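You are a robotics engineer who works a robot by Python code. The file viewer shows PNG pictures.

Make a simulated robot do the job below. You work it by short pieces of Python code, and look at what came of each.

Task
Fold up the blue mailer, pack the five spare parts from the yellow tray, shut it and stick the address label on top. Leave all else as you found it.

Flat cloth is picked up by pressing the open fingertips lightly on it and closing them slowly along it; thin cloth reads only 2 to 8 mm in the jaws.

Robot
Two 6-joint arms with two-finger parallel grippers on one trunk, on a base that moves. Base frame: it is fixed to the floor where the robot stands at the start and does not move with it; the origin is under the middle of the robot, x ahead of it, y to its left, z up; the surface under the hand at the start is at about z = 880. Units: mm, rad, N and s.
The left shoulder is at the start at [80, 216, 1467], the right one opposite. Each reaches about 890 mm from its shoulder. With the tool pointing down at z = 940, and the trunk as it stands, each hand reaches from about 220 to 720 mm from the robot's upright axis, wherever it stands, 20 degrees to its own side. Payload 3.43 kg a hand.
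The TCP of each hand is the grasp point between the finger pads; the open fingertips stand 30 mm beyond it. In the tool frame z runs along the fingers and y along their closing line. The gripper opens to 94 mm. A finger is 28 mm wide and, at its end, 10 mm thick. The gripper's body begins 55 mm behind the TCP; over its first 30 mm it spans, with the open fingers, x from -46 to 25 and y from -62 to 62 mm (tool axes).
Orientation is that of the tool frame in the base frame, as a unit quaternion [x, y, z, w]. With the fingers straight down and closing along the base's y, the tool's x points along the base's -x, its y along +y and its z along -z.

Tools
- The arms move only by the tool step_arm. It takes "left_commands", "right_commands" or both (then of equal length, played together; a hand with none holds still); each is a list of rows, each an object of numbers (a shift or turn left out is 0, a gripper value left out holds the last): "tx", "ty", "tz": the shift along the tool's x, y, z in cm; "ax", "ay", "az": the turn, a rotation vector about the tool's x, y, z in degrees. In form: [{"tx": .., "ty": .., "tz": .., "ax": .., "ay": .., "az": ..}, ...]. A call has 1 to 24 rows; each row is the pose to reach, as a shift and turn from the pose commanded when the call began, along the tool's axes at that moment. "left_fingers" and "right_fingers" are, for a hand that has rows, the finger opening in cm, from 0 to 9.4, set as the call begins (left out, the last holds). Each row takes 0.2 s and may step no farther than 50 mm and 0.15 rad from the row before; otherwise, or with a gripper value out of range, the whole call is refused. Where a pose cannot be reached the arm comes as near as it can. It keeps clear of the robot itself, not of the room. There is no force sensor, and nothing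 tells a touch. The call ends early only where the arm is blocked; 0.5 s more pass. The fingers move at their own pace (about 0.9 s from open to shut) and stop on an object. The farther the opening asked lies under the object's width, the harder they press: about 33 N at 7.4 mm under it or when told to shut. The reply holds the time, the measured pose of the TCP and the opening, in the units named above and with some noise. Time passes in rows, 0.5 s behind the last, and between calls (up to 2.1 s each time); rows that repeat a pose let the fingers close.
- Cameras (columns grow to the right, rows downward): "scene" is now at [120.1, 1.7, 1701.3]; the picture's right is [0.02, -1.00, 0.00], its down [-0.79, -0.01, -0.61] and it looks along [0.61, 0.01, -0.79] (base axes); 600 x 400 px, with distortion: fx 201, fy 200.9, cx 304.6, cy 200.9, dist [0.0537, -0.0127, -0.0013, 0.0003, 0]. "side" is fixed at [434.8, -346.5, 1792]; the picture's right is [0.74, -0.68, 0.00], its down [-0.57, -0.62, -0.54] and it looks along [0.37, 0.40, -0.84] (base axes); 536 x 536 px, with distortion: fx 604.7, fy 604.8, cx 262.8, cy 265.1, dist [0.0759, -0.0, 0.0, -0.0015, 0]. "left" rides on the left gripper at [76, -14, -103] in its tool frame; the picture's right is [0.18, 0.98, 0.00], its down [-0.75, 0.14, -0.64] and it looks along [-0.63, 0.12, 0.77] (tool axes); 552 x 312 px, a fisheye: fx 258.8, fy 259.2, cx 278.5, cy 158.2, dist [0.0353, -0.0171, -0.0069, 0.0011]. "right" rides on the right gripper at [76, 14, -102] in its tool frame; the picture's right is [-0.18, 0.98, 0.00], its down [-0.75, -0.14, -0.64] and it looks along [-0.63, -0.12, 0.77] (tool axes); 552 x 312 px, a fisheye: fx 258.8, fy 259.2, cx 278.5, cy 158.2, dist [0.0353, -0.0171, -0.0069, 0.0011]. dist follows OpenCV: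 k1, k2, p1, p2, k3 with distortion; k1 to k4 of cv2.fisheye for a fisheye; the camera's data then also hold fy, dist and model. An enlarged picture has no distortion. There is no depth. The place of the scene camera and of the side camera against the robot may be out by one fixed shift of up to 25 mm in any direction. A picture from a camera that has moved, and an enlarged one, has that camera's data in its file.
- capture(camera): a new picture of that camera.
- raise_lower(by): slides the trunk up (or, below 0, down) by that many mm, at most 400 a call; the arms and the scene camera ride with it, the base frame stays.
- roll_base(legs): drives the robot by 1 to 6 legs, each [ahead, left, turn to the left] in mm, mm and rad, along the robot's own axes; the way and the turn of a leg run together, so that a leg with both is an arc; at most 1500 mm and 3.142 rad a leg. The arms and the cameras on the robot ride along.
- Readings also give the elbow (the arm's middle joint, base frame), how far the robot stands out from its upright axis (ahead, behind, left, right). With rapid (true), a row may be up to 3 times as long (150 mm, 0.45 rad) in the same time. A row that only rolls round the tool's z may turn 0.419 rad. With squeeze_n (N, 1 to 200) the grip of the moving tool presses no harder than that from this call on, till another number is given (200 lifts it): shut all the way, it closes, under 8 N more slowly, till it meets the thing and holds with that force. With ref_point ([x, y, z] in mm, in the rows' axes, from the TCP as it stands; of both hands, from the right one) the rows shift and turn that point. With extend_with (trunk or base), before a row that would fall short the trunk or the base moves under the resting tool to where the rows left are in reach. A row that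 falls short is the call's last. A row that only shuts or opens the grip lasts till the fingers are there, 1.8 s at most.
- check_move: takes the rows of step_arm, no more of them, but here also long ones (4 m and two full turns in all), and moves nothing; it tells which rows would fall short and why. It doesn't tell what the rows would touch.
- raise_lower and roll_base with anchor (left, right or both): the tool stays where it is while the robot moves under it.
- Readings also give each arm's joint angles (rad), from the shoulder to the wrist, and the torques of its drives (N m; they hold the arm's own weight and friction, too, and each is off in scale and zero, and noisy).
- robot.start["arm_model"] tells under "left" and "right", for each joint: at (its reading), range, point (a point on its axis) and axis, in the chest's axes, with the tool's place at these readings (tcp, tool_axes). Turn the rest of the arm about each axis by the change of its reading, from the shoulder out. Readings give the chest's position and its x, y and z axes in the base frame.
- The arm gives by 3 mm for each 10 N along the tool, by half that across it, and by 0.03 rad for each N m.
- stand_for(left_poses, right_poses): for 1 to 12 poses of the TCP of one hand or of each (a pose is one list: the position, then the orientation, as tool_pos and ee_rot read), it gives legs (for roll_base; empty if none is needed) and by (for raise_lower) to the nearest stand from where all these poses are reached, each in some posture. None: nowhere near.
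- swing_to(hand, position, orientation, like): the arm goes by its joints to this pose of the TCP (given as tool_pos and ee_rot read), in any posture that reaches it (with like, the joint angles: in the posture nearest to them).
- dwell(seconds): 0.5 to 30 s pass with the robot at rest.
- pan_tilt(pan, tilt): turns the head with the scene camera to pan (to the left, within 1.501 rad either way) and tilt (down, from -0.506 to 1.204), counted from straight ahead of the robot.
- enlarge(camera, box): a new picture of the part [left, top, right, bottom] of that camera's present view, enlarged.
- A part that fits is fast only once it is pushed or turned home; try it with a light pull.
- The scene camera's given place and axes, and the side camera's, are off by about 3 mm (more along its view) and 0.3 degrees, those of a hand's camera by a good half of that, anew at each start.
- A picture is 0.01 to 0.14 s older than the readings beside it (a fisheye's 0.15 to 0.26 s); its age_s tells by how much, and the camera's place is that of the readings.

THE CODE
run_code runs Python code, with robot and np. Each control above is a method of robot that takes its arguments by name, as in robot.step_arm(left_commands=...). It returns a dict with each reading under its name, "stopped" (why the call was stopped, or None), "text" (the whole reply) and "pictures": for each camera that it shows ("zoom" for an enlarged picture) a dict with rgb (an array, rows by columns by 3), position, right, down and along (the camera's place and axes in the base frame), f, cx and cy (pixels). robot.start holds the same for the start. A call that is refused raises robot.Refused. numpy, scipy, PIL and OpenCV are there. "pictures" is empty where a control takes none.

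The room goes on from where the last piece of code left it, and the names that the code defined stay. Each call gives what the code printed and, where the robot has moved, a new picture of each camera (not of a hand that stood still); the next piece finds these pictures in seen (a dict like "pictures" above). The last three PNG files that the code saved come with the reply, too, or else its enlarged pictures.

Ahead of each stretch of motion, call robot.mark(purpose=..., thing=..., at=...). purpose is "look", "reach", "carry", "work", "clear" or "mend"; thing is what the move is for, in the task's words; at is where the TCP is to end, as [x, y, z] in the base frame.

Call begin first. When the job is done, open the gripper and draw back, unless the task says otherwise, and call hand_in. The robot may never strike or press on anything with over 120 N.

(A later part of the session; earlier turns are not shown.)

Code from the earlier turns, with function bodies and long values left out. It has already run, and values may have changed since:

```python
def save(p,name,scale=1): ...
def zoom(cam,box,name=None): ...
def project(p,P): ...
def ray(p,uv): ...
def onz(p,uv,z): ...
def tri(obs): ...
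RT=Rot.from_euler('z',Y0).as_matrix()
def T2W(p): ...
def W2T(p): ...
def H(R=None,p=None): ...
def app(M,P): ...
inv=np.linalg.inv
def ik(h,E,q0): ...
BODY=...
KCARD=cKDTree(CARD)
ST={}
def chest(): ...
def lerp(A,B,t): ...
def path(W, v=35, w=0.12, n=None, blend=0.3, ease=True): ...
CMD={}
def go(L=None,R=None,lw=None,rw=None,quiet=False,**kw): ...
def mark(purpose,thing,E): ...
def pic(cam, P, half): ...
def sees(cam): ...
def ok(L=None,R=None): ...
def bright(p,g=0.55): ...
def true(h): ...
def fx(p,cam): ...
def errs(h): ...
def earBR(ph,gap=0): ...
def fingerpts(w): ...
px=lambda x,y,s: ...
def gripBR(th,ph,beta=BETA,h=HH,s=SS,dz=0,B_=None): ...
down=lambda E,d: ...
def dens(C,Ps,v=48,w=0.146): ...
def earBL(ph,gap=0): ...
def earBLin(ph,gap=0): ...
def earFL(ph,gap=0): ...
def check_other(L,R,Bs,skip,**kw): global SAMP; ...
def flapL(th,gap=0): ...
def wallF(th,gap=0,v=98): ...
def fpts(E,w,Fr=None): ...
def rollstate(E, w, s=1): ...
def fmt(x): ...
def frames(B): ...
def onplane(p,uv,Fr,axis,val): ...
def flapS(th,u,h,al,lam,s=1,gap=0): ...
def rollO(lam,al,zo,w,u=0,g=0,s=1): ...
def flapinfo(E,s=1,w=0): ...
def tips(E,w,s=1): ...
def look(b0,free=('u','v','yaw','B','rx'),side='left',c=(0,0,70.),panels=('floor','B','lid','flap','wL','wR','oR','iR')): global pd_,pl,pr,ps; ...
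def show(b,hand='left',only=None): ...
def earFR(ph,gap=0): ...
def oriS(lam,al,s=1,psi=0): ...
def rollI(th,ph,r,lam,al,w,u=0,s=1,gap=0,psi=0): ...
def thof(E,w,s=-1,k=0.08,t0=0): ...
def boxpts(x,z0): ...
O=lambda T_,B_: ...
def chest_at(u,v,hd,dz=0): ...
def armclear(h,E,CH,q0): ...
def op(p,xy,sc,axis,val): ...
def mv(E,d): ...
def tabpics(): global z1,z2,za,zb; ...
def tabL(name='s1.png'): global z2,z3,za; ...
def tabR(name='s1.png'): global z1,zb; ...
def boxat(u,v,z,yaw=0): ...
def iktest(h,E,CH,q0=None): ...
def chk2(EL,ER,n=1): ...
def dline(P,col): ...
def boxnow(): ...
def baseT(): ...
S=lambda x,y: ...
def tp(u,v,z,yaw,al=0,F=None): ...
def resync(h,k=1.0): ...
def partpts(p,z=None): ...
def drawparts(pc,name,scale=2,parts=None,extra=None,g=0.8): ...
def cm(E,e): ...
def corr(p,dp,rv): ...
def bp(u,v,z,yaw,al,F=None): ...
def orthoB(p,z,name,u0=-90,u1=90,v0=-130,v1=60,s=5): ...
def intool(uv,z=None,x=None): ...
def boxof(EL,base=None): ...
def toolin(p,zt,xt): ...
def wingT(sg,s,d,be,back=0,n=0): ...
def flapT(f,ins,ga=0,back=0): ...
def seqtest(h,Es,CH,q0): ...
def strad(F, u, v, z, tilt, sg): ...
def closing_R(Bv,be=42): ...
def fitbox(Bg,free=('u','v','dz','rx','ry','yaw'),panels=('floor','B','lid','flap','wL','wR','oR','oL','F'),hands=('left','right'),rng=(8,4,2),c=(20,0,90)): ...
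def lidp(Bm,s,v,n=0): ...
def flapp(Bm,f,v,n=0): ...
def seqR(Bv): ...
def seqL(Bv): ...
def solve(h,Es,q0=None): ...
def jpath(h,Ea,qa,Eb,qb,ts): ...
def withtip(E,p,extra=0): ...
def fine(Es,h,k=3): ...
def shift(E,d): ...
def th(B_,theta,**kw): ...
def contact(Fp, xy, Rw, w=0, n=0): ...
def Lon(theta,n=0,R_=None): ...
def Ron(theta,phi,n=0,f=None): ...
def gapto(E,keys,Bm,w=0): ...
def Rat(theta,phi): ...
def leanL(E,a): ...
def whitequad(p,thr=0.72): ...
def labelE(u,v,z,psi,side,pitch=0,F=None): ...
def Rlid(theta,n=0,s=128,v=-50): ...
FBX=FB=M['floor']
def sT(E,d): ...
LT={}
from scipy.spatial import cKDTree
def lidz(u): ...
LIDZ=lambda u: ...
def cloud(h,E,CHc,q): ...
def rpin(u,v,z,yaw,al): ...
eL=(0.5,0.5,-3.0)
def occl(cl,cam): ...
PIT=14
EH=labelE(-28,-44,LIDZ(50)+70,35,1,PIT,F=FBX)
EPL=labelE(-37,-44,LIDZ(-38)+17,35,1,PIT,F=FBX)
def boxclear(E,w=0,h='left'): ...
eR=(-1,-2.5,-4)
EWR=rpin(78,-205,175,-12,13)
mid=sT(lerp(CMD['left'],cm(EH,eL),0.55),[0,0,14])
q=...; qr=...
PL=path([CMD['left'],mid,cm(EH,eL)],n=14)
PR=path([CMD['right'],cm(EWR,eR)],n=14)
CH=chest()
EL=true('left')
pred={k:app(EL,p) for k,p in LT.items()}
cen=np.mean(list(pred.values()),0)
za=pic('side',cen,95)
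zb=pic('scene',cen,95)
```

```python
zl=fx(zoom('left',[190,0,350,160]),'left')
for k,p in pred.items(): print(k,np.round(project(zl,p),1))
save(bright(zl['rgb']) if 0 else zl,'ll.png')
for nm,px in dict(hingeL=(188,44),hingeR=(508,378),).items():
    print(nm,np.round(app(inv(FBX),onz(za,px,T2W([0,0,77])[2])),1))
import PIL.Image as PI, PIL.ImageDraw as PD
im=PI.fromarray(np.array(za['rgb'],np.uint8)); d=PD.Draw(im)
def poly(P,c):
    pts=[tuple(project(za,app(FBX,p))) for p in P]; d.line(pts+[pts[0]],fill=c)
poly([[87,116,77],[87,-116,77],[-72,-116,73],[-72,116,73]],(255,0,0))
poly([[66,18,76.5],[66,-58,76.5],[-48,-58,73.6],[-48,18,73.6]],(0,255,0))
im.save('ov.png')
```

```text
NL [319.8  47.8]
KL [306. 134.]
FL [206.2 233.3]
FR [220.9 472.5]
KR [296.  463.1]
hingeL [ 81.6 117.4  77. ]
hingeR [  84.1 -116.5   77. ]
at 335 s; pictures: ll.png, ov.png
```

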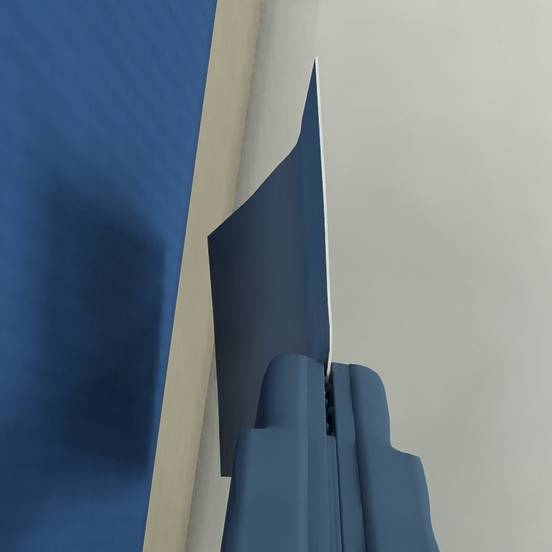

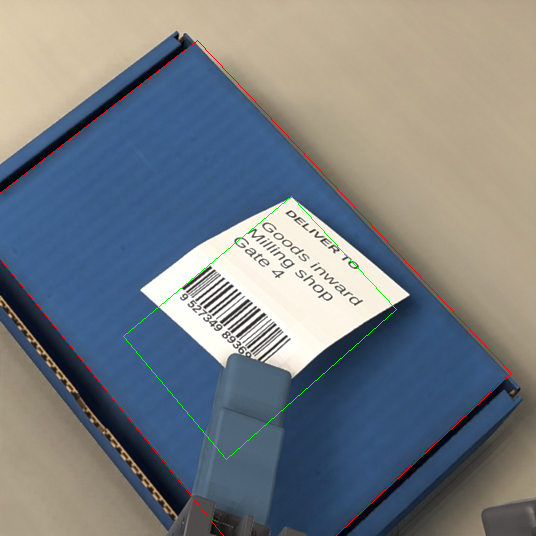

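```python
obs=dict(NL=((140,290),(316,57)),FL=((292,198),(207,237)),FR=((410,295),(221,476)),KL=((198,246),(299,143)))
LB={}
for k,(a,b) in obs.items():
    r_=tri([(za,a),(zl,b)]) if True else None
    P_=r_[0] if isinstance(r_,tuple) else r_
    LB[k]=app(inv(FBX),np.array(P_)); print(k,np.round(LB[k],1),r_[1] if isinstance(r_,tuple) else '')
print(np.linalg.norm(LB['FL']-LB['FR']),np.linalg.norm(LB['NL']-LB['KL']),np.linalg.norm(LB['FL']-LB['KL']))
print('far edge dir',np.degrees(np.arctan2(*(LB['FL']-LB['FR'])[[0,1]])),'left edge dir',np.degrees(np.arctan2(*(LB['FL']-LB['NL'])[[1,0]])))
# near edge direction from the side picture
for px in[(140,290),(180,326),(222,364)]: print(px,np.round(ray(za,px)[1] if isinstance(ray(za,px),tuple) else ray(za,px),4))
```

```text
NL [-42.9  16.3 140.9] [0.5 0.5]
FL [60.  14.7 91.8] [0.5 0.5]
FR [ 65.9 -60.3 105.8] [0.4 0.4]
KL [ -5.4  17.4 131.8] [0.8 0.8]
76.47643471928649 38.6313918631231 76.6882732132521
far edge dir -4.52760683622571 left edge dir -0.9194069542076523
(140, 290) [ 0.241  0.196 -0.951]
(180, 326) [ 0.244  0.167 -0.955]
(222, 364) [ 0.247  0.137 -0.959]
at 335 s; pictures: none, as the robot has not moved
```

```python
eL=(0,-0.3,-1.0); eR=(-1.5,-3.5,-4.5)
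PSI2=33.3
W_=[labelE(u,-43.7,z,PSI2,1,p,F=FBX) for u,z,p in[(-28.5,135,14),(-30.5,127,14),(-36,115,14.5),(-39.5,103,15.3),(-40.5,92.3,16)]]
EPL=W_[-1]
P_=np.r_[fingerpts(0),BODY['left']]; c=app(inv(FBX)@EPL,P_)
wall=np.array([[-80-6*z/75.5,v,z] for z in np.linspace(0,75.5,30) for v in np.linspace(-126,126,100)])
d_,i_=cKDTree(wall).query(c); j=np.argsort(d_)[:4]; print(np.round(P_[j],1),np.round(c[j],1),np.round(d_[j],1))
print([boxclear(E) for E in W_],boxclear(EPL,4),boxclear(EPL,6))
ER1=rpin(52,-115,128,-12,13)
PL=path([CMD['left']]+[cm(E,eL) for E in W_],n=9); PR=path([CMD['right'],cm(ER1,eR)],n=9)
PR=[CMD['right']]*2+path([CMD['right'],cm(ER1,eR)],n=7)
print(ok(PL,PR))
q=np.array(ST['left_joint angles']); qr=np.array(ST['right_joint angles'])
for E,E2 in zip(PL,PR):
    q=ik('left',inv(CH)@E,q)[0]; qr=ik('right',inv(CH)@E2,qr)[0]; cl=cloud('left',E,CH,q); cr=cloud('right',E2,CH,qr)
    print(app(inv(FBX)@E,[0,0,30]).round(1),app(inv(FBX)@E2,[0,0,30]).round(),'gap',round(cKDTree(cr).query(cl)[0].min()))
```

```text
[[-46.  -31.  -55. ]
 [-46.  -23.2 -55. ]
 [-46.  -38.8 -55. ]
 [-38.1 -31.  -55. ]] [[ -93.1 -128.8   75.1]
 [ -90.9 -128.8   82.6]
 [ -95.2 -128.8   67.7]
 [ -97.2 -122.2   76.3]] [ 7.6  9.1 10.2 11.3]
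[(48.5, 11.0), (40.6, 5.4), (28.8, 8.5), (17.1, 8.7), (6.6, 7.6)] (3.3, 7.6) (2.3, 7.1)
True
[-28.5 -44.2 145.1] [  79. -203.  179.] gap 40
[-28.7 -43.6 138. ] [  79. -203.  179.] gap 48
[-29.8 -43.4 131. ] [  77. -194.  175.] gap 51
[-32.3 -43.4 124.2] [  72. -179.  167.] gap 51
[-35.1 -43.4 117.5] [  68. -164.  159.] gap 50
[-37.6 -43.4 110.6] [  64. -148.  151.] gap 51
[-39.3 -43.4 103.5] [  60. -133.  143.] gap 52
[-40.2 -43.4  96.2] [  55. -118.  136.] gap 54
[-40.5 -43.4  93.3] [  54. -112.  132.] gap 55
at 335 s; pictures: scene, side
```

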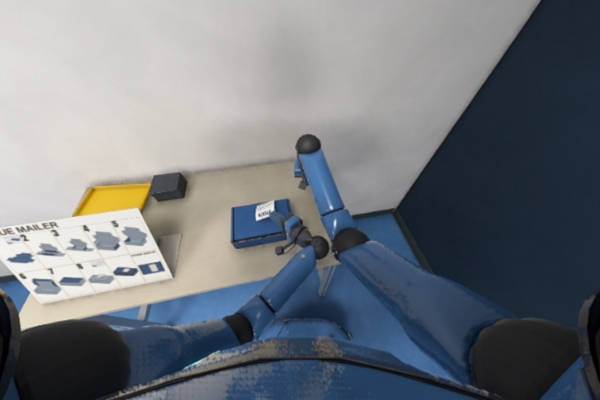

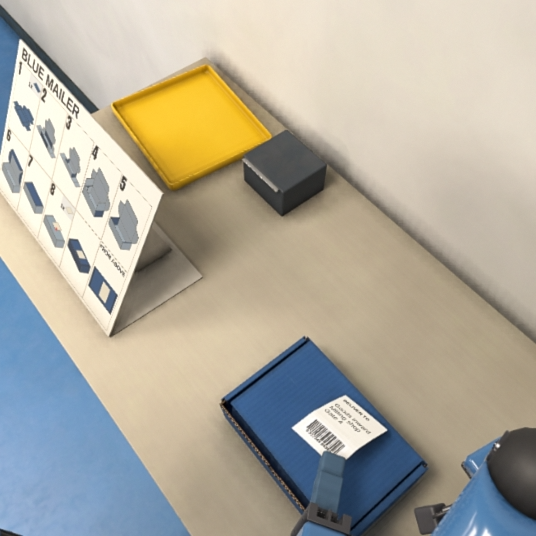

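```python
mark('carry','address label',EPL)
go(PL,PR)
CH=chest()
for h in CMD: print(h,np.round(errs(h),1))
print(app(inv(FBX)@true('left'),[0,0,30]),app(inv(FBX)@true('right'),[0,0,30]))
za=pic('side',app(FBX,[6,-20,76]),95)
im=PI.fromarray(np.array(za['rgb'],np.uint8)); d=PD.Draw(im)
poly([[63,18,76.5],[63,-58,76.5],[-51,-58,73.6],[-51,18,73.6]],(0,255,0)); im.save('ov.png')
zl=fx(zoom('left',[170,0,350,180]),'left'); save(zl,'ll.png')
```

```text
left tip [  -3.4 -105.8   90.6] err [ 0.4 -0.1 -2.7] rot err [-0.36  0.47 -0.24] w 0.0 tq [0.45, 8.19, 0.48, 7.21, -1.27, 0.17, -0.23]
right tip [  88.2 -175.2  129.2] err [-2.6 -2.2 -3.3] rot err [0.04 0.22 0.37] w 0.0 tq [-0.2, 21.43, 0.4, 6.71, -0.3, 0.19, -0.07]
left [[ 0.3  0.1 -1.1]
 [-0.4 -0.2 -0.1]
 [ 0.4  0.1 -2.4]]
right [[-1.7 -3.  -5.3]
 [-1.9 -2.1 -3.5]
 [-2.5 -2.2 -3.3]]
[-40.13  -43.488  90.604] [  50.928 -113.648  129.184]
at 337 s; pictures: scene, right, left, side, ov.png, ll.png
```

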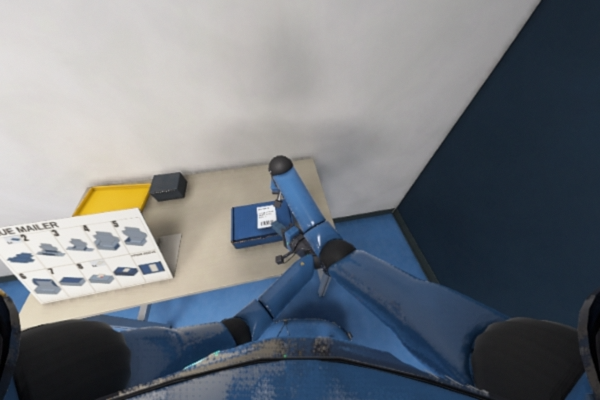

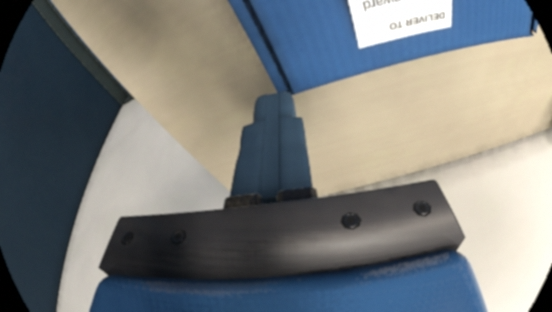

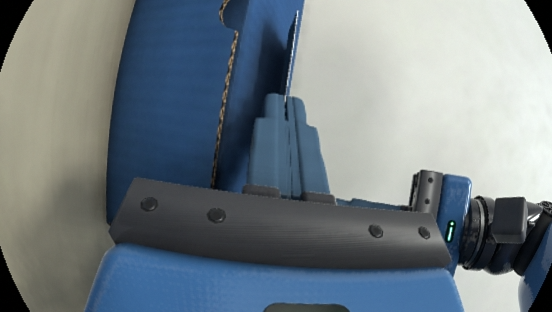

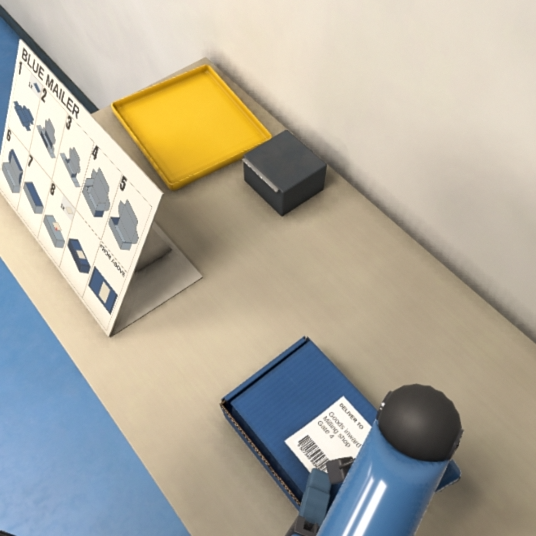

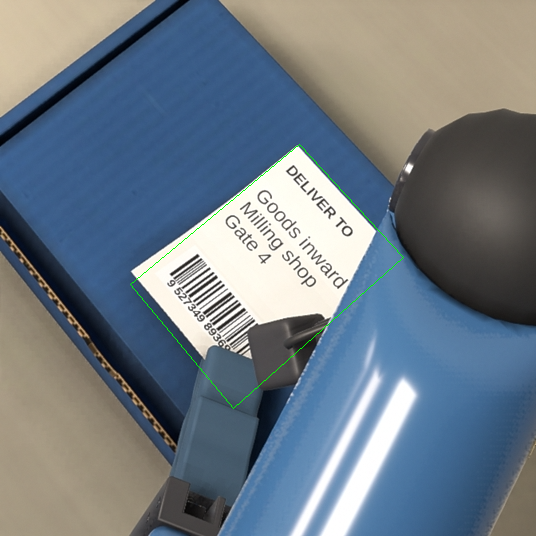

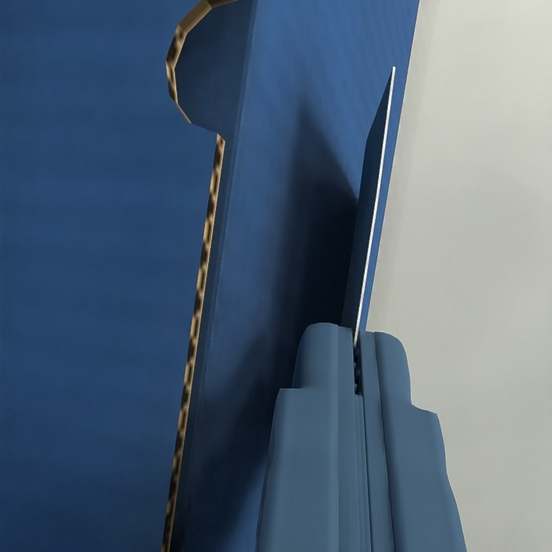

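```python
zr=fx(zoom('right',[320,0,480,90]),'right'); save(zr,'rr.png')
for px in[(358,48),(452,27)]:
    pr=fx(seen['right'],'right'); print(np.round(app(inv(FBX),onz(pr,px,T2W([0,0,76.5])[2])),1))
def rpress(u,v,n,yaw,al,w=0):
    Rw=bp(0,0,0,yaw,al)[:3,:3]; P=fingerpts(w); P=P[P[:,2]>10]; Q=P@Rw.T@FBX[:3,:3]
    zm=Q[:,2].min(); g=np.exp((zm-Q[:,2])/0.4); c=(Q*g[:,None]).sum(0)/g.sum()
    return H(Rw,app(FBX,[u-c[0],v-c[1],LIDZ(u)+n-zm]))
eR=(-2,-2.5,-4)
EA=rpress(50,-32,22,-10,12); EB=rpress(50,-20,6,-10,12); EC=rpress(50,-20,-3.5,-10,12)
print(app(inv(FBX)@EC,[0,0,30]))
PR=path([CMD['right'],cm(EA,eR),cm(EB,eR)],v=22)+[cm(lerp(EB,EC,t),eR) for t in(0.45,0.8,1)]
print(len(PR),ok(None,PR))
qr=np.array(ST['right_joint angles']); KLn=cKDTree(cloud('left',true('left'),CH,np.array(ST['left_joint angles'])))
for E2 in PR:
    qr=ik('right',inv(CH)@E2,qr)[0]; cr=cloud('right',E2,CH,qr)
    print(app(inv(FBX)@E2,[0,0,30]).round(1),np.round(qr,2),'gap',round(KLn.query(cr)[0].min()))
```

```text
[ 56.8 -52.5  76.5]
[58.3 25.8 76.5]
[ 62.881 -22.271  75.48 ]
9 True
[  55.1 -100.7  128.8] [-0.56  0.66  0.    1.18 -0.12 -1.65  0.54] gap 58
[ 57.9 -81.  122. ] [-0.58  0.69  0.    1.1  -0.12 -1.61  0.57] gap 63
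[ 60.6 -61.5 114.9] [-0.61  0.73  0.    1.01 -0.12 -1.56  0.59] gap 70
[ 63.2 -42.3 106.9] [-0.64  0.77  0.    0.9  -0.12 -1.5   0.62] gap 78
[ 64.9 -24.9  95.6] [-0.66  0.82  0.    0.78 -0.13 -1.43  0.65] gap 84
[ 64.9 -19.8  89. ] [-0.67  0.84  0.    0.73 -0.13 -1.4   0.66] gap 85
[ 64.9 -19.8  84.7] [-0.67  0.84  0.    0.71 -0.13 -1.38  0.66] gap 84
[ 64.9 -19.8  81.4] [-0.67  0.84  0.    0.69 -0.13 -1.37  0.66] gap 83
[ 64.9 -19.8  79.5] [-0.67  0.84  0.    0.68 -0.13 -1.36  0.66] gap 82
at 337 s; pictures: scene, side, rr.png
```

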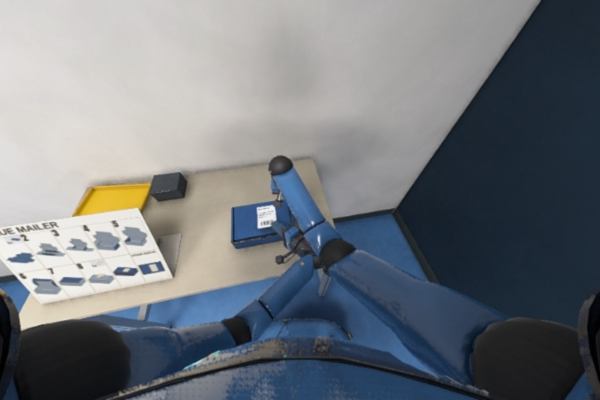

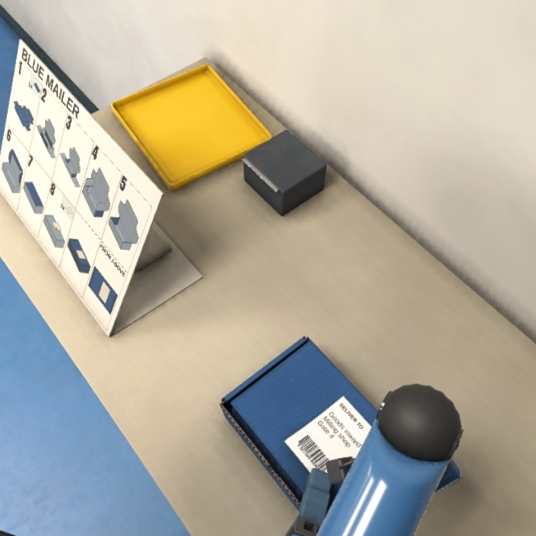

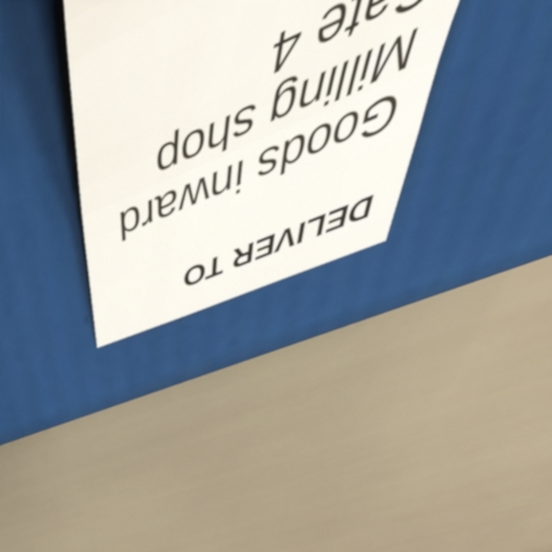

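```python
def onb(p,px,z=76.5): return np.round(app(inv(FBX),onz(p,px,app(FBX,[0,0,z])[2])),1)
for px in[(97,348),(386,241),(0,443),(551,256)]: print(px,onb(zr,px))
z2=fx(zoom('right',[240,40,330,110]),'right'); save(z2,'r2.png')
z3=fx(zoom('right',[492,0,552,60]),'right'); save(z3,'r3.png')
for P_ in ([84,-116.5,77],[84,117,77]):
    print(np.round(project(z2,app(FBX,P_)),1),np.round(project(z3,app(FBX,P_)),1))
print(np.round(app(inv(FBX),np.array(zr['position'])),1), z2['rgb'].shape)
```

```text
(97, 348) [ 57.7 -51.7  76.5]
(386, 241) [58.3 25.1 76.5]
(0, 443) [ 79.8 -88.2  76.5]
(551, 256) [81.2 70.1 76.5]
[291.  444.1] [-164.2  651.9]
[2534.6 -322.2] [354.4 474.8]
[-47.6 -79.  240. ] (552, 552, 3)
at 337 s; pictures: r2.png, r3.png
```

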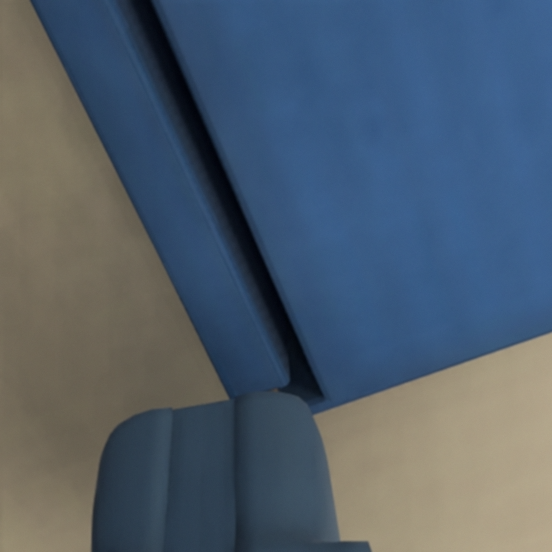

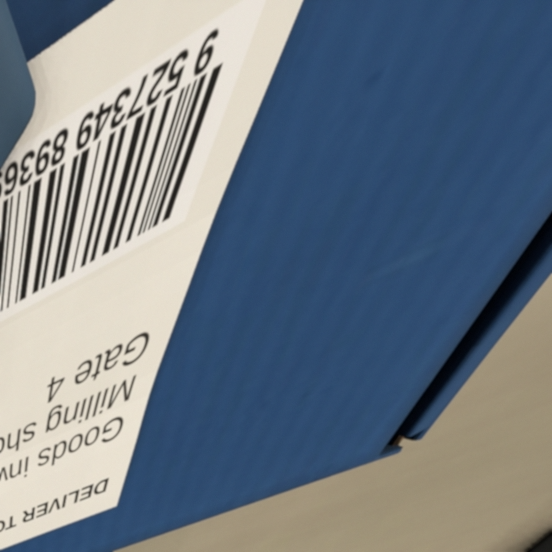

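```python
print(onb(z2,(326,400),77),onb(z3,(385,448),77))
EA=rpress(46,-28,22,-10,12); EB=rpress(46,-15,6,-10,12); EC=rpress(46,-15,-3.5,-10,12)
PR=path([CMD['right'],cm(EA,eR),cm(EB,eR)],v=22)+[cm(lerp(EB,EC,t),eR) for t in(0.45,0.8,1)]
mark('work','address label',EC)
tq0=np.array(ST['right_joint torques'])
go(None,PR)
print(np.round(errs('right'),1)); print(app(inv(FBX)@true('right'),[0,0,30]),app(inv(FBX)@EC,[0,0,30]))
zl=fx(zoom('left',[170,0,400,230]),'left'); save(zl,'ll.png')
zr=fx(zoom('right',[190,0,370,180]),'right'); save(zr,'rr.png')
```

```text
[  78.7 -109.4   77. ] [ 76.2 121.5  77. ]
left tip [  -3.3 -105.9   91.1] err [ 0.5 -0.2 -2.2] rot err [-0.34  0.41 -0.21] w 0.0 tq [0.01, 7.42, 0.97, 7.26, -1.29, 0.17, -0.22]
right tip [ 96.7 -79.9  79.9] err [-0.6 -3.7  0.5] rot err [0.09 0.18 0.21] w 0.0 tq [-0.08, 19.4, -0.15, 3.67, 0.09, 0.4, -0.12]
[[-1.4 -2.9 -0.9]
 [-2.1 -4.  -0.3]
 [-0.6 -3.7  0.6]]
[ 60.221 -18.434  79.916] [ 58.881 -17.271  75.379]
at 339 s; pictures: scene, right, side, ll.png, rr.png
```

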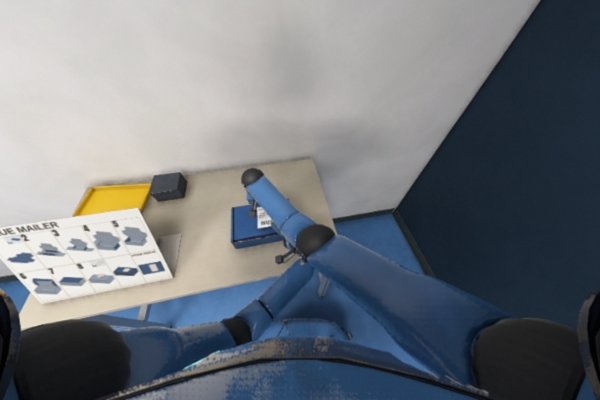

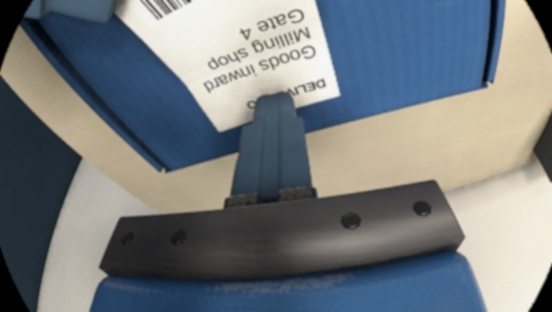

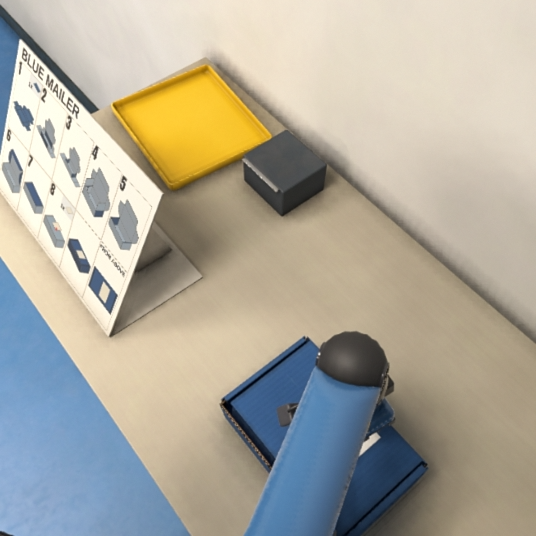

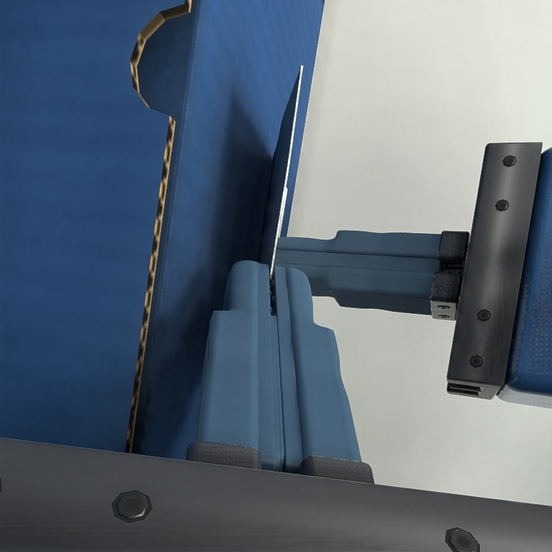

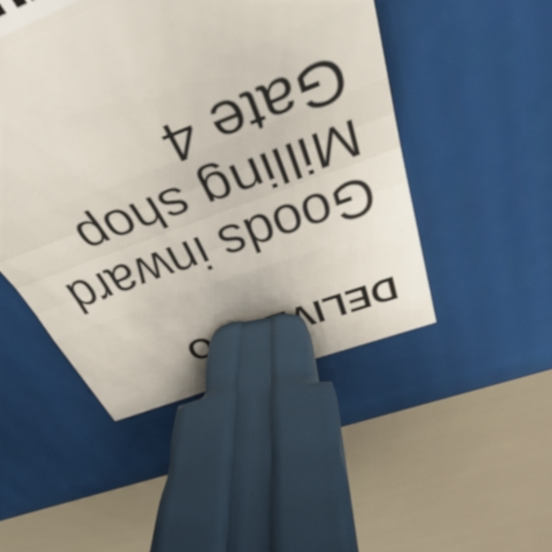

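```python
E0=CMD['left']; Eup=sT(E0,[0,0,1.2])
back=lambda E,d: H(E[:3,:3],E[:3,3]-d*E[:3,2])
LW1=[Eup]*4+[back(Eup,d) for d in(6,16,30,45)]
print(boxclear(H(None,RT@np.array([0.4,0,-2.3]))@Eup,4.5),[boxclear(H(None,RT@np.array([0.4,0,-2.3]))@E,4.5) for E in LW1[4:]])
ELpark=labelE(-30,150,175,5,1,25)
LW2=path([LW1[-1],labelE(-75,-90,118,28,1,16),labelE(-62,40,140,15,1,20),ELpark],v=32)
print(len(LW2),ok(LW1+LW2,None))
q=np.array(ST['left_joint angles']); KRn=cKDTree(cloud('right',true('right'),CH,np.array(ST['right_joint angles'])))
for E in LW1[3:]+LW2:
    q=ik('left',inv(CH)@E,q)[0]; cl=cloud('left',E,CH,q)
    print(W2T(app(E,[0,0,30])).round(),np.round(q,2),'gap',round(KRn.query(cl)[0].min()),boxclear(E,4.5),'card',round(KCARD.query(cl)[0].min()))
```

```text
(2.9, 7.1) [(4.4, 8.1), (6.9, 8.7), (12.4, 9.2), (18.8, 12.3)]
left hand would fall short: row 19, 20 (row 19: the arm would meet the robot's body; short by 28.0 mm and 0.035 rad; no clear posture reaches the last pose from here; it does with the base 0.0 mm ahead and 100.0 to the left; it does with the tool turned by [0.087, 0.175, 0.175] rad about the base axes; with extend_with the robot looks for a place from which the rows are in reach)
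12 False
[  -4. -106.   94.] [-0.76  0.06  0.    1.42 -1.34 -1.54 -0.07] gap 77 (5.2, 7.7) card 373
[  -9. -109.   96.] [-0.78  0.06  0.    1.42 -1.34 -1.56 -0.07] gap 75 (6.7, 10.4) card 374
[ -17. -115.   98.] [-0.81  0.06  0.    1.43 -1.34 -1.58 -0.07] gap 74 (9.2, 10.8) card 375
[ -28. -122.  101.] [-0.84  0.06  0.    1.44 -1.33 -1.62 -0.07] gap 71 (14.7, 11.4) card 377
[ -40. -131.  105.] [-0.88  0.06  0.    1.45 -1.33 -1.66 -0.08] gap 68 (21.1, 14.6) card 379
[ -49. -120.  108.] [-0.89  0.    0.    1.53 -1.33 -1.65 -0.1 ] gap 65 (99.0, 19.6) card 374
[-63. -97. 115.] [-0.9  -0.11  0.    1.68 -1.32 -1.61 -0.13] gap 61 (99.0, 29.6) card 367
[-68. -71. 120.] [-0.87 -0.21  0.    1.8  -1.31 -1.54 -0.16] gap 57 (99.0, 37.5) card 365
[-69. -44. 126.] [-0.81 -0.31  0.    1.91 -1.28 -1.44 -0.2 ] gap 56 (99.0, 42.9) card 342
[-67. -17. 130.] [-0.72 -0.4   0.    2.   -1.25 -1.31 -0.24] gap 62 (99.0, 46.7) card 313
[-64.  10. 136.] [-0.59 -0.47  0.    2.08 -1.2  -1.15 -0.3 ] gap 75 (99.0, 50.8) card 283
[-59.  37. 142.] [-0.42 -0.54  0.    2.15 -1.12 -0.96 -0.41] gap 78 (99.0, 55.8) card 256
[-54.  63. 148.] [-0.2  -0.58  0.    2.21 -0.95 -0.75 -0.6 ] gap 85 (99.0, 61.8) card 229
[-47.  89. 156.] [ 0.04 -0.59  0.    2.25 -0.62 -0.58 -0.97] gap 100 (99.0, 70.1) card 204
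[-40. 114. 164.] [ 0.27 -0.57  0.    2.28 -0.13 -0.55 -1.49] gap 118 (99.0, 86.1) card 181
[-33. 140. 172.] [ 0.48 -0.52  0.    2.3   0.26 -0.65 -1.9 ] gap 139 (99.0, 106.6) card 160
[-30. 150. 175.] [ 0.55 -0.5   0.    2.3   0.37 -0.71 -2.  ] gap 148 (99.0, 115.3) card 153
at 339 s; pictures: scene, side
```

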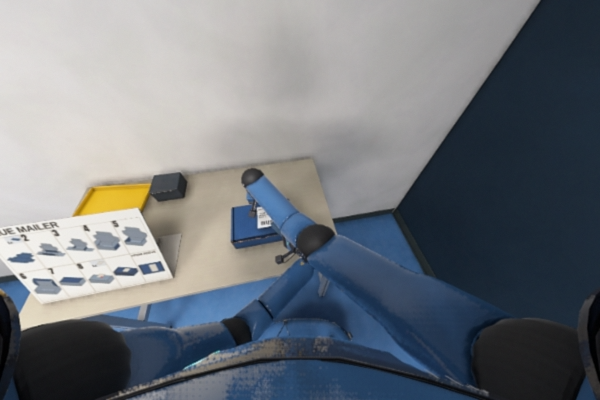

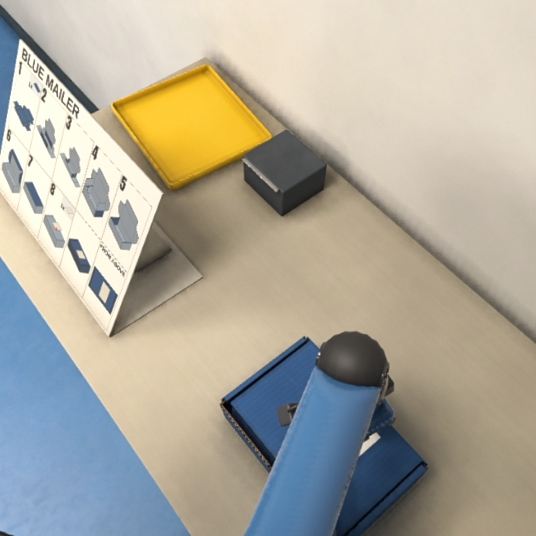

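```python
print(ok(LW1,None))
mark('clear','address label',LW1[-1])
go(LW1,None,lw=4.5)
zl=fx(zoom('left',[170,0,400,230]),'left'); save(zl,'ll.png')
save(sees('right'),'rr.png')
```

```text
True
left tip [ -41.2 -131.   102.7] err [-1.5 -0.3 -2.2] rot err [-0.19  0.42 -0.17] w 3.9 tq [0.26, 7.5, 0.7, 7.0, -1.27, 0.25, -0.22]
right tip [ 96.6 -79.8  79.8] err [-0.7 -3.6  0.4] rot err [0.1  0.23 0.25] w 0.0 tq [-1.22, 19.22, -0.25, 4.17, 0.06, 0.4, -0.05]
at 342 s; pictures: scene, left, side, ll.png, rr.png
```

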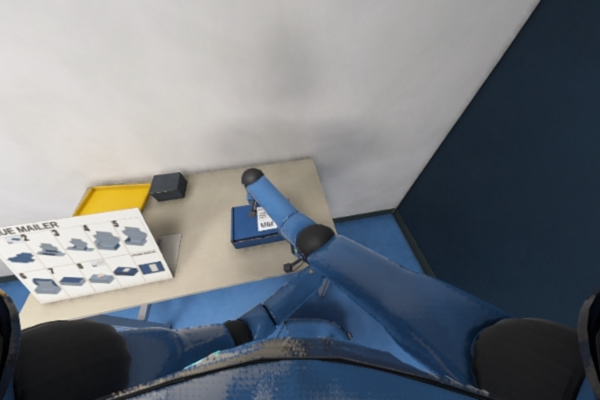

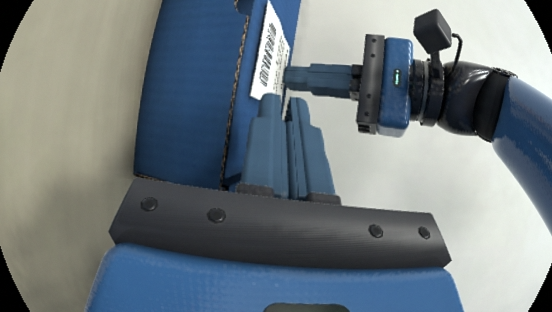

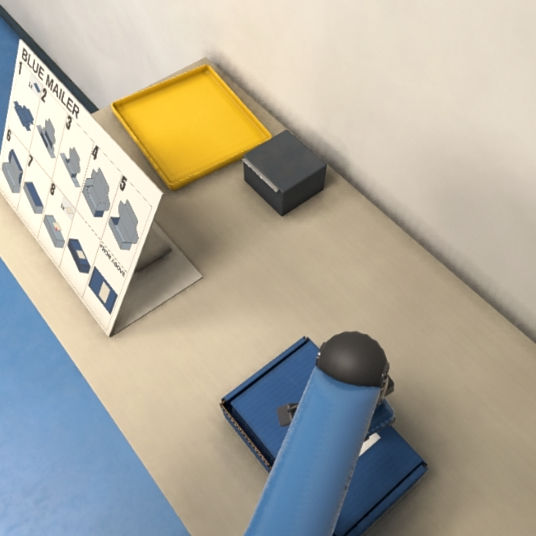

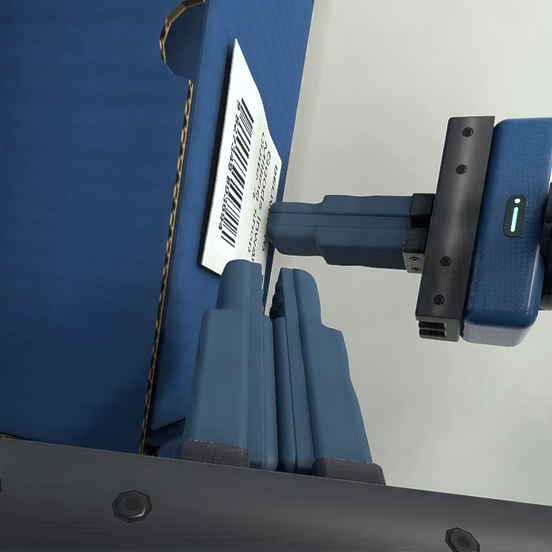

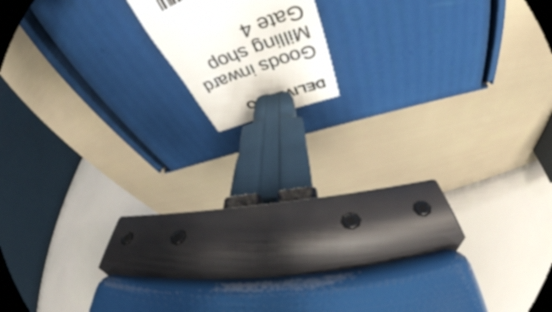

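```python
ELpark=labelE(-5,125,185,12,1,50)
LW2=path([CMD['left'],labelE(-68,-85,118,30,1,19),labelE(-55,30,142,22,1,34),ELpark],v=32)
SR=[cm(rpress(u,v,-3.5,yaw,12),e) for u,v,yaw,e in[(46,-15,-10,eR),(-47,-16,0,(-1.5,-2.5,-3.5))]]
RS=[CMD['right']]*5+path([CMD['right'],SR[1]],n=10)
LW2=LW2+[LW2[-1]]*(len(RS)-len(LW2))
print(len(LW2),len(RS),ok(LW2,RS))
q=np.array(ST['left_joint angles']); qr=np.array(ST['right_joint angles'])
for E,E2 in zip(LW2,RS):
    q=ik('left',inv(CH)@E,q)[0]; qr=ik('right',inv(CH)@E2,qr)[0]; cl=cloud('left',E,CH,q); cr=cloud('right',E2,CH,qr)
    print(W2T(app(E,[0,0,30])).round(),np.round(q,2),round(qr[5],2),'gap',round(cKDTree(cr).query(cl)[0].min()),boxclear(E,4.5),'card',round(KCARD.query(cl)[0].min()))
```

```text
15 15 True
[ -48. -118.  109.] [-0.88  0.01  0.    1.54 -1.32 -1.65 -0.11] -1.37 gap 64 (99.0, 19.8) card 374
[-59. -92. 116.] [-0.87 -0.1   0.    1.7  -1.29 -1.62 -0.19] -1.37 gap 57 (99.0, 28.7) card 367
[-62. -64. 122.] [-0.82 -0.19  0.    1.84 -1.23 -1.57 -0.28] -1.37 gap 49 (99.0, 36.4) card 367
[-62. -36. 128.] [-0.74 -0.26  0.    1.97 -1.16 -1.5  -0.38] -1.37 gap 41 (99.0, 42.6) card 344
[-58.  -8. 134.] [-0.63 -0.33  0.    2.08 -1.06 -1.41 -0.51] -1.37 gap 39 (99.0, 48.2) card 315
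[-52.  19. 142.] [-0.48 -0.37  0.    2.17 -0.93 -1.33 -0.68] -1.39 gap 38 (99.0, 55.2) card 287
[-43.  45. 151.] [-0.32 -0.38  0.    2.25 -0.77 -1.27 -0.88] -1.43 gap 31 (77.8, 64.1) card 259
[-33.  69. 160.] [-0.14 -0.36  0.    2.31 -0.58 -1.26 -1.11] -1.47 gap 41 (77.5, 75.0) card 231
[-22.  93. 170.] [ 0.02 -0.3   0.    2.35 -0.4  -1.32 -1.34] -1.5 gap 52 (184.9, 89.5) card 204
[-10. 116. 181.] [ 0.17 -0.21  0.    2.36 -0.24 -1.43 -1.52] -1.52 gap 72 (182.6, 109.4) card 177
[ -5. 125. 185.] [ 0.22 -0.18  0.    2.35 -0.19 -1.48 -1.58] -1.55 gap 71 (183.3, 118.4) card 166
[ -5. 125. 185.] [ 0.22 -0.18  0.    2.35 -0.19 -1.48 -1.58] -1.57 gap 67 (183.3, 118.4) card 166
[ -5. 125. 185.] [ 0.22 -0.18  0.    2.35 -0.19 -1.48 -1.58] -1.59 gap 64 (183.3, 118.4) card 166
[ -5. 125. 185.] [ 0.22 -0.18  0.    2.35 -0.19 -1.48 -1.58] -1.6 gap 61 (183.3, 118.4) card 166
[ -5. 125. 185.] [ 0.22 -0.18  0.    2.35 -0.19 -1.48 -1.58] -1.61 gap 60 (183.3, 118.4) card 166
at 342 s; pictures: scene, side
```

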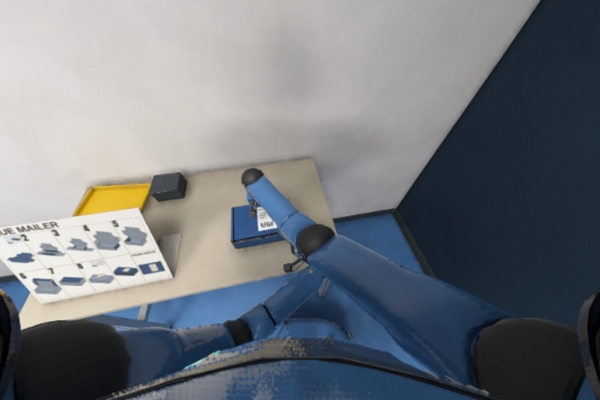

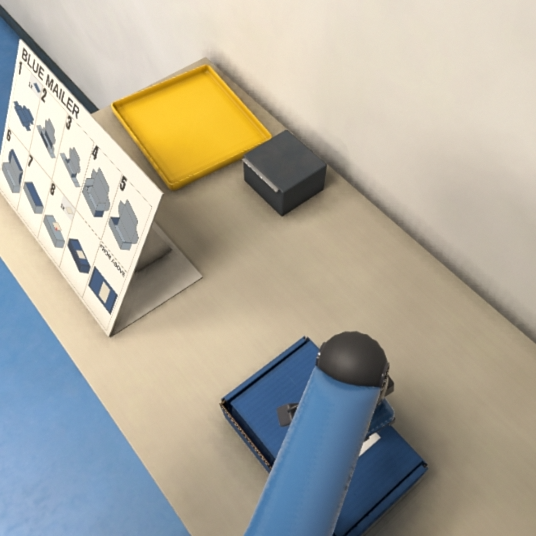

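```python
LW2=path([CMD['left'],labelE(-68,-85,118,30,1,19),labelE(-55,30,142,22,1,34),ELpark],v=32)
S0=CMD['right']; RS=[S0]*(len(LW2)-4)+path([S0,lerp(S0,SR[1],0.27)],n=4)
mark('work','address label',RS[-1])
go(LW2,RS)
print(np.round(errs('right'),1)); print(app(inv(FBX)@true('right'),[0,0,30]))
zr=fx(zoom('right',[150,0,400,250]),'right'); save(zr,'rr.png')
```

```text
left tip [ -4.6 124.9 181.2] err [ 0.4 -0.1 -3.8] rot err [-0.07  0.61 -0.17] w 3.9 tq [-0.28, 3.87, 0.98, 7.69, -0.36, 1.15, -0.19]
right tip [ 71.8 -76.9  79.8] err [-0.3 -0.8  1.2] rot err [ 0.08  0.02 -0.03] w 0.0 tq [-1.35, 16.97, -0.44, 4.16, 0.1, -0.58, -0.06]
[[-1.3 -2.8  1. ]
 [-1.7 -2.2 -0. ]
 [-0.3 -0.8  1.2]]
[ 35.39  -15.241  79.812]
at 344 s; pictures: scene, right, left, side, rr.png
```

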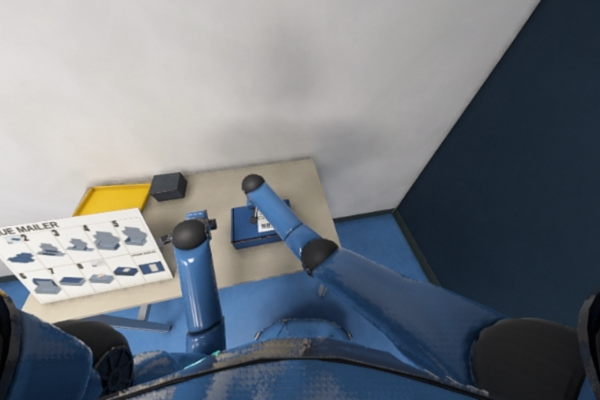

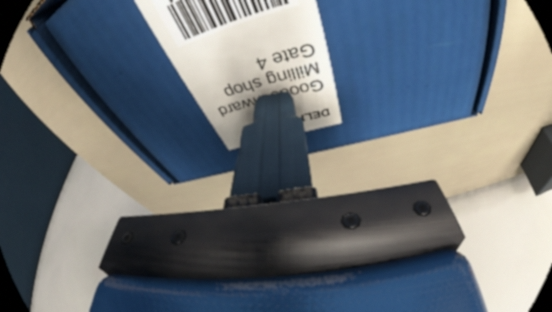

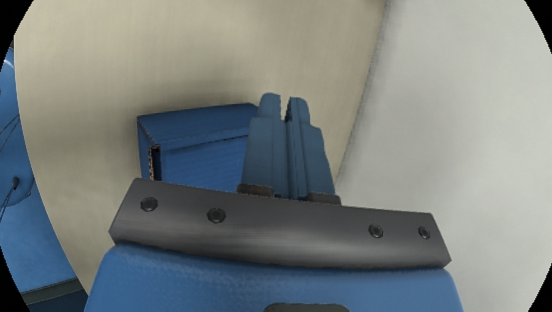

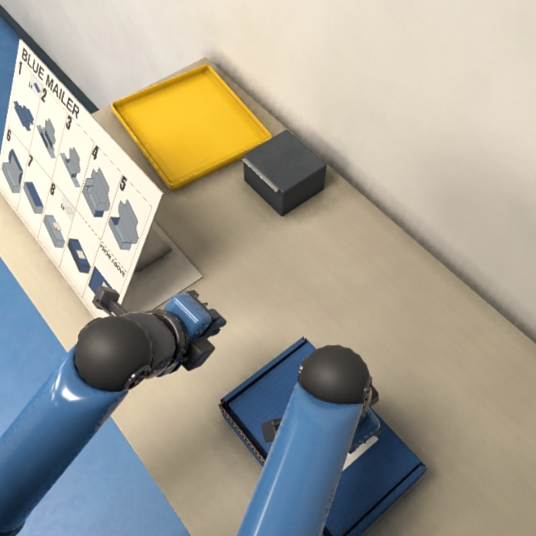

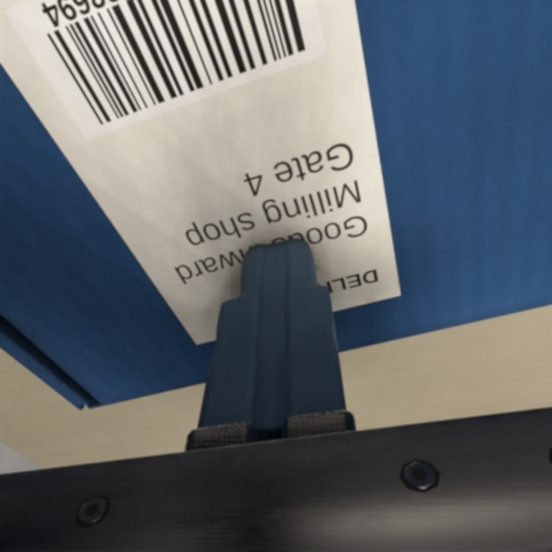

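```python
for nm,px in dict(FR=(196,345),FL=(400,296),hR=(89,405),hmid=(345,346),hL=(551,305),eR=(2,70),eL=(355,2)).items(): print(nm,onb(zr,px))
za=pic('side',app(FBX,[6,-20,76]),130)
im=PI.fromarray(np.array(za['rgb'],np.uint8)); d=PD.Draw(im)
poly([[84,116,77],[84,-116,77],[-72,-116,73],[-72,116,73]],(255,0,0))
poly([[63,18,76.5],[63,-58,76.5],[-51,-58,73.6],[-51,18,73.6]],(0,255,0)); im.save('ov.png')
```

```text
FR [ 56.7 -58.4  76.5]
FL [57.3 19.9 76.5]
hR [  77.8 -121.8   76.5]
hmid [77.5 -4.1 76.5]
hL [81.  71.9 76.5]
eR [-43.2 -56.1  76.5]
eL [-30.7  20.8  76.5]
at 344 s; pictures: ov.png
```

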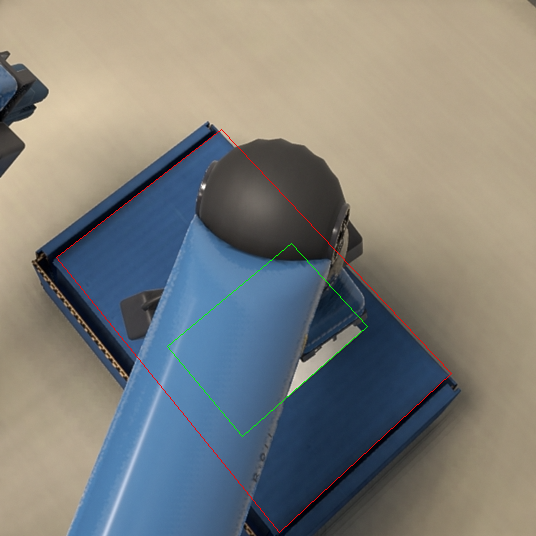

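```python
S0=CMD['right']; e2=(-1,-1.5,-3.6)
Sa=cm(rpress(14,-17,-2.2,-6,12),e2); Sb=cm(rpress(-48,-18,-2.6,0,12),e2); Sc=cm(rpress(-48,-18,-5,0,12),e2)
RS=path([S0,Sa,Sb],n=9)+[lerp(Sb,Sc,0.6),Sc]
print(ok(None,RS))
mark('work','address label',Sc)
go(None,RS)
print(np.round(errs('right'),1)); print(app(inv(FBX)@true('right'),[0,0,30]),app(inv(FBX)@rpress(-48,-18,0,0,12),[0,0,30]))
zr=fx(zoom('right',[150,0,400,250]),'right'); save(zr,'rr.png')
```

```text
True
left tip [ -4.4 125.2 180.8] err [ 0.6  0.2 -4.2] rot err [-0.04  0.58 -0.12] w 3.9 tq [1.25, 4.08, 0.97, 7.31, -0.14, 1.17, -0.32]
right tip [  2.4 -84.6  78.2] err [-0.2 -5.8  3.1] rot err [ 0.33 -0.38 -0.17] w 0.0 tq [-2.73, 10.38, -0.15, 2.32, 0.79, -0.98, 0.0]
[[-0.4 -3.9  2.8]
 [-1.8 -3.9  2.3]
 [-0.4 -6.   3. ]]
[-34.115 -22.34   78.193] [-34.92  -18.     76.515]
at 347 s; pictures: scene, right, side, rr.png
```

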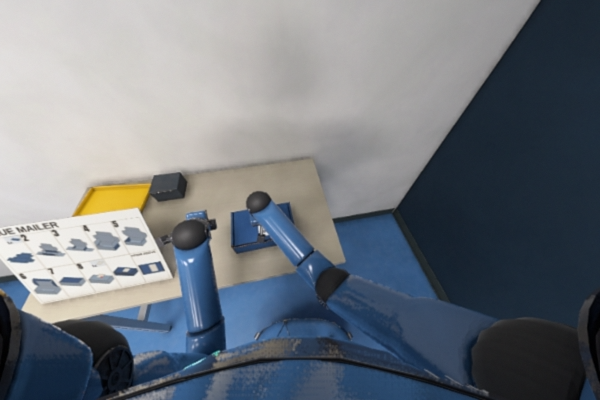

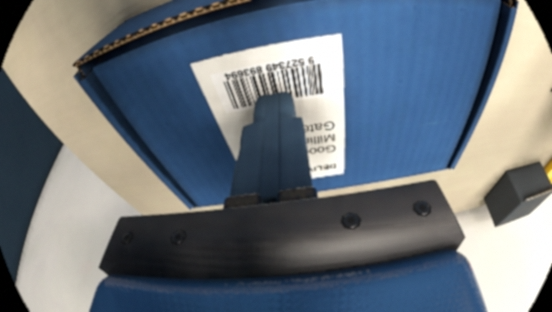

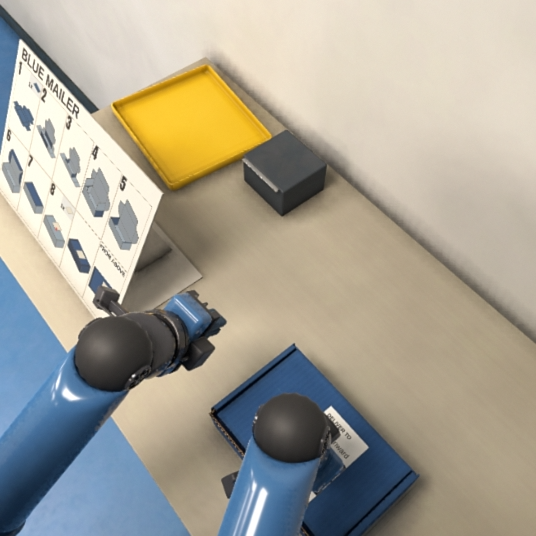

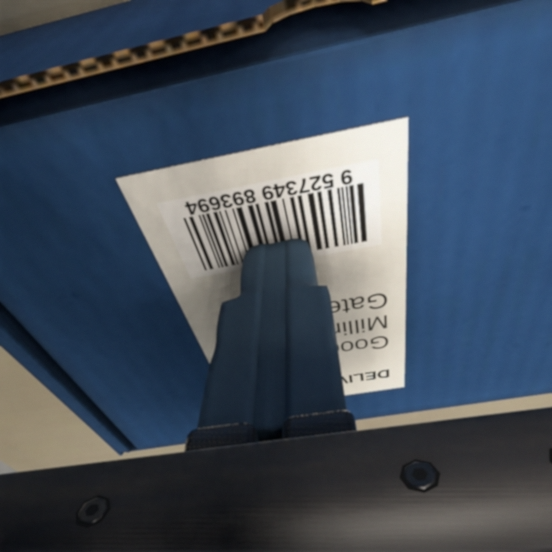

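```python
C_={nm:onb(zr,px,z) for nm,px,z in [('NR',(116,179),75.3),('NL',(408,117),75.3),('FL',(404,387),77),('hR',(128,452),77)]}
print(C_)
za=pic('side',app(FBX,[-14,-20,76]),130); save(za,'la.png')
```

```text
{'NR': array([-78.3, -59.9,  75.3]), 'NL': array([-78.7,  16.4,  75.3]), 'FL': array([39.1, 17.3, 77. ]), 'hR': array([  64.5, -124.3,   77. ])}
at 347 s; pictures: la.png
```

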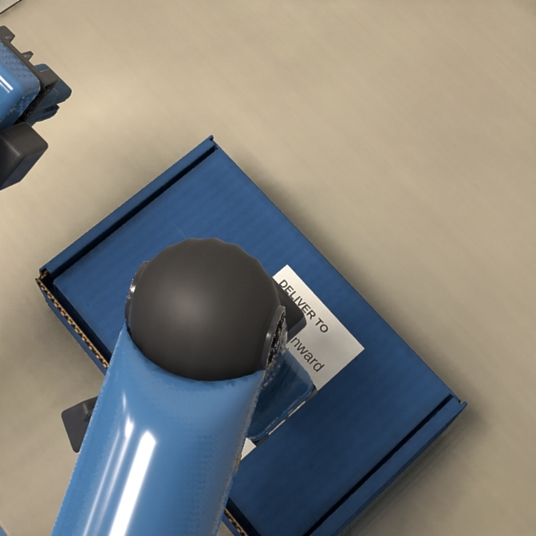

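```python
e3=(-1,-2.5,-3.5)
def dab(u,n): return cm(rpress(u,-21.7,n+1.2+0.53,0,12,50),e3)
S0=CMD['right']
RS=[sT(S0,[0,0,9]),lerp(sT(S0,[0,0,16]),dab(-71,10),0.5),dab(-71,10),dab(-71,5),dab(-71,0),dab(-71,-4.5),dab(-71,-4.5),dab(-71,4),dab(-48,10),dab(-24,7),dab(-21,1),dab(-21,-4.5),dab(-21,-4.5),dab(-21,4),dab(3,10),dab(27,7),dab(30,1),dab(30,-4.5),dab(30,-4.5)]
print(len(RS),ok(None,RS))
qr=np.array(ST['right_joint angles']); KLn=cKDTree(cloud('left',true('left'),CH,np.array(ST['left_joint angles'])))
for E2 in RS[::3]:
    qr=ik('right',inv(CH)@E2,qr)[0]; print(app(inv(FBX)@E2,[0,0,30]).round(1),np.round(qr,2),round(KLn.query(cloud('right',E2,CH,qr))[0].min()))
```

```text
19 True
[-33.9 -16.5  84.1] [-0.75  0.49  0.    1.32 -0.11 -1.64  0.53] 63
[-56.9 -19.2  86.2] [-0.77  0.43  0.    1.43 -0.11 -1.68  0.55] 61
[-56.9 -19.2  76.7] [-0.77  0.43  0.    1.41 -0.11 -1.66  0.55] 60
[ -9.9 -19.2  89.3] [-0.72  0.56  0.    1.24 -0.1  -1.61  0.51] 75
[ -6.9 -19.2  77.9] [-0.72  0.56  0.    1.19 -0.1  -1.57  0.51] 75
[ 41.1 -19.2  90.6] [-0.68  0.72  0.    0.96 -0.1  -1.49  0.48] 97
[ 44.1 -19.2  79.2] [-0.67  0.73  0.    0.9  -0.1  -1.44  0.48] 98
at 347 s; pictures: scene, side
```

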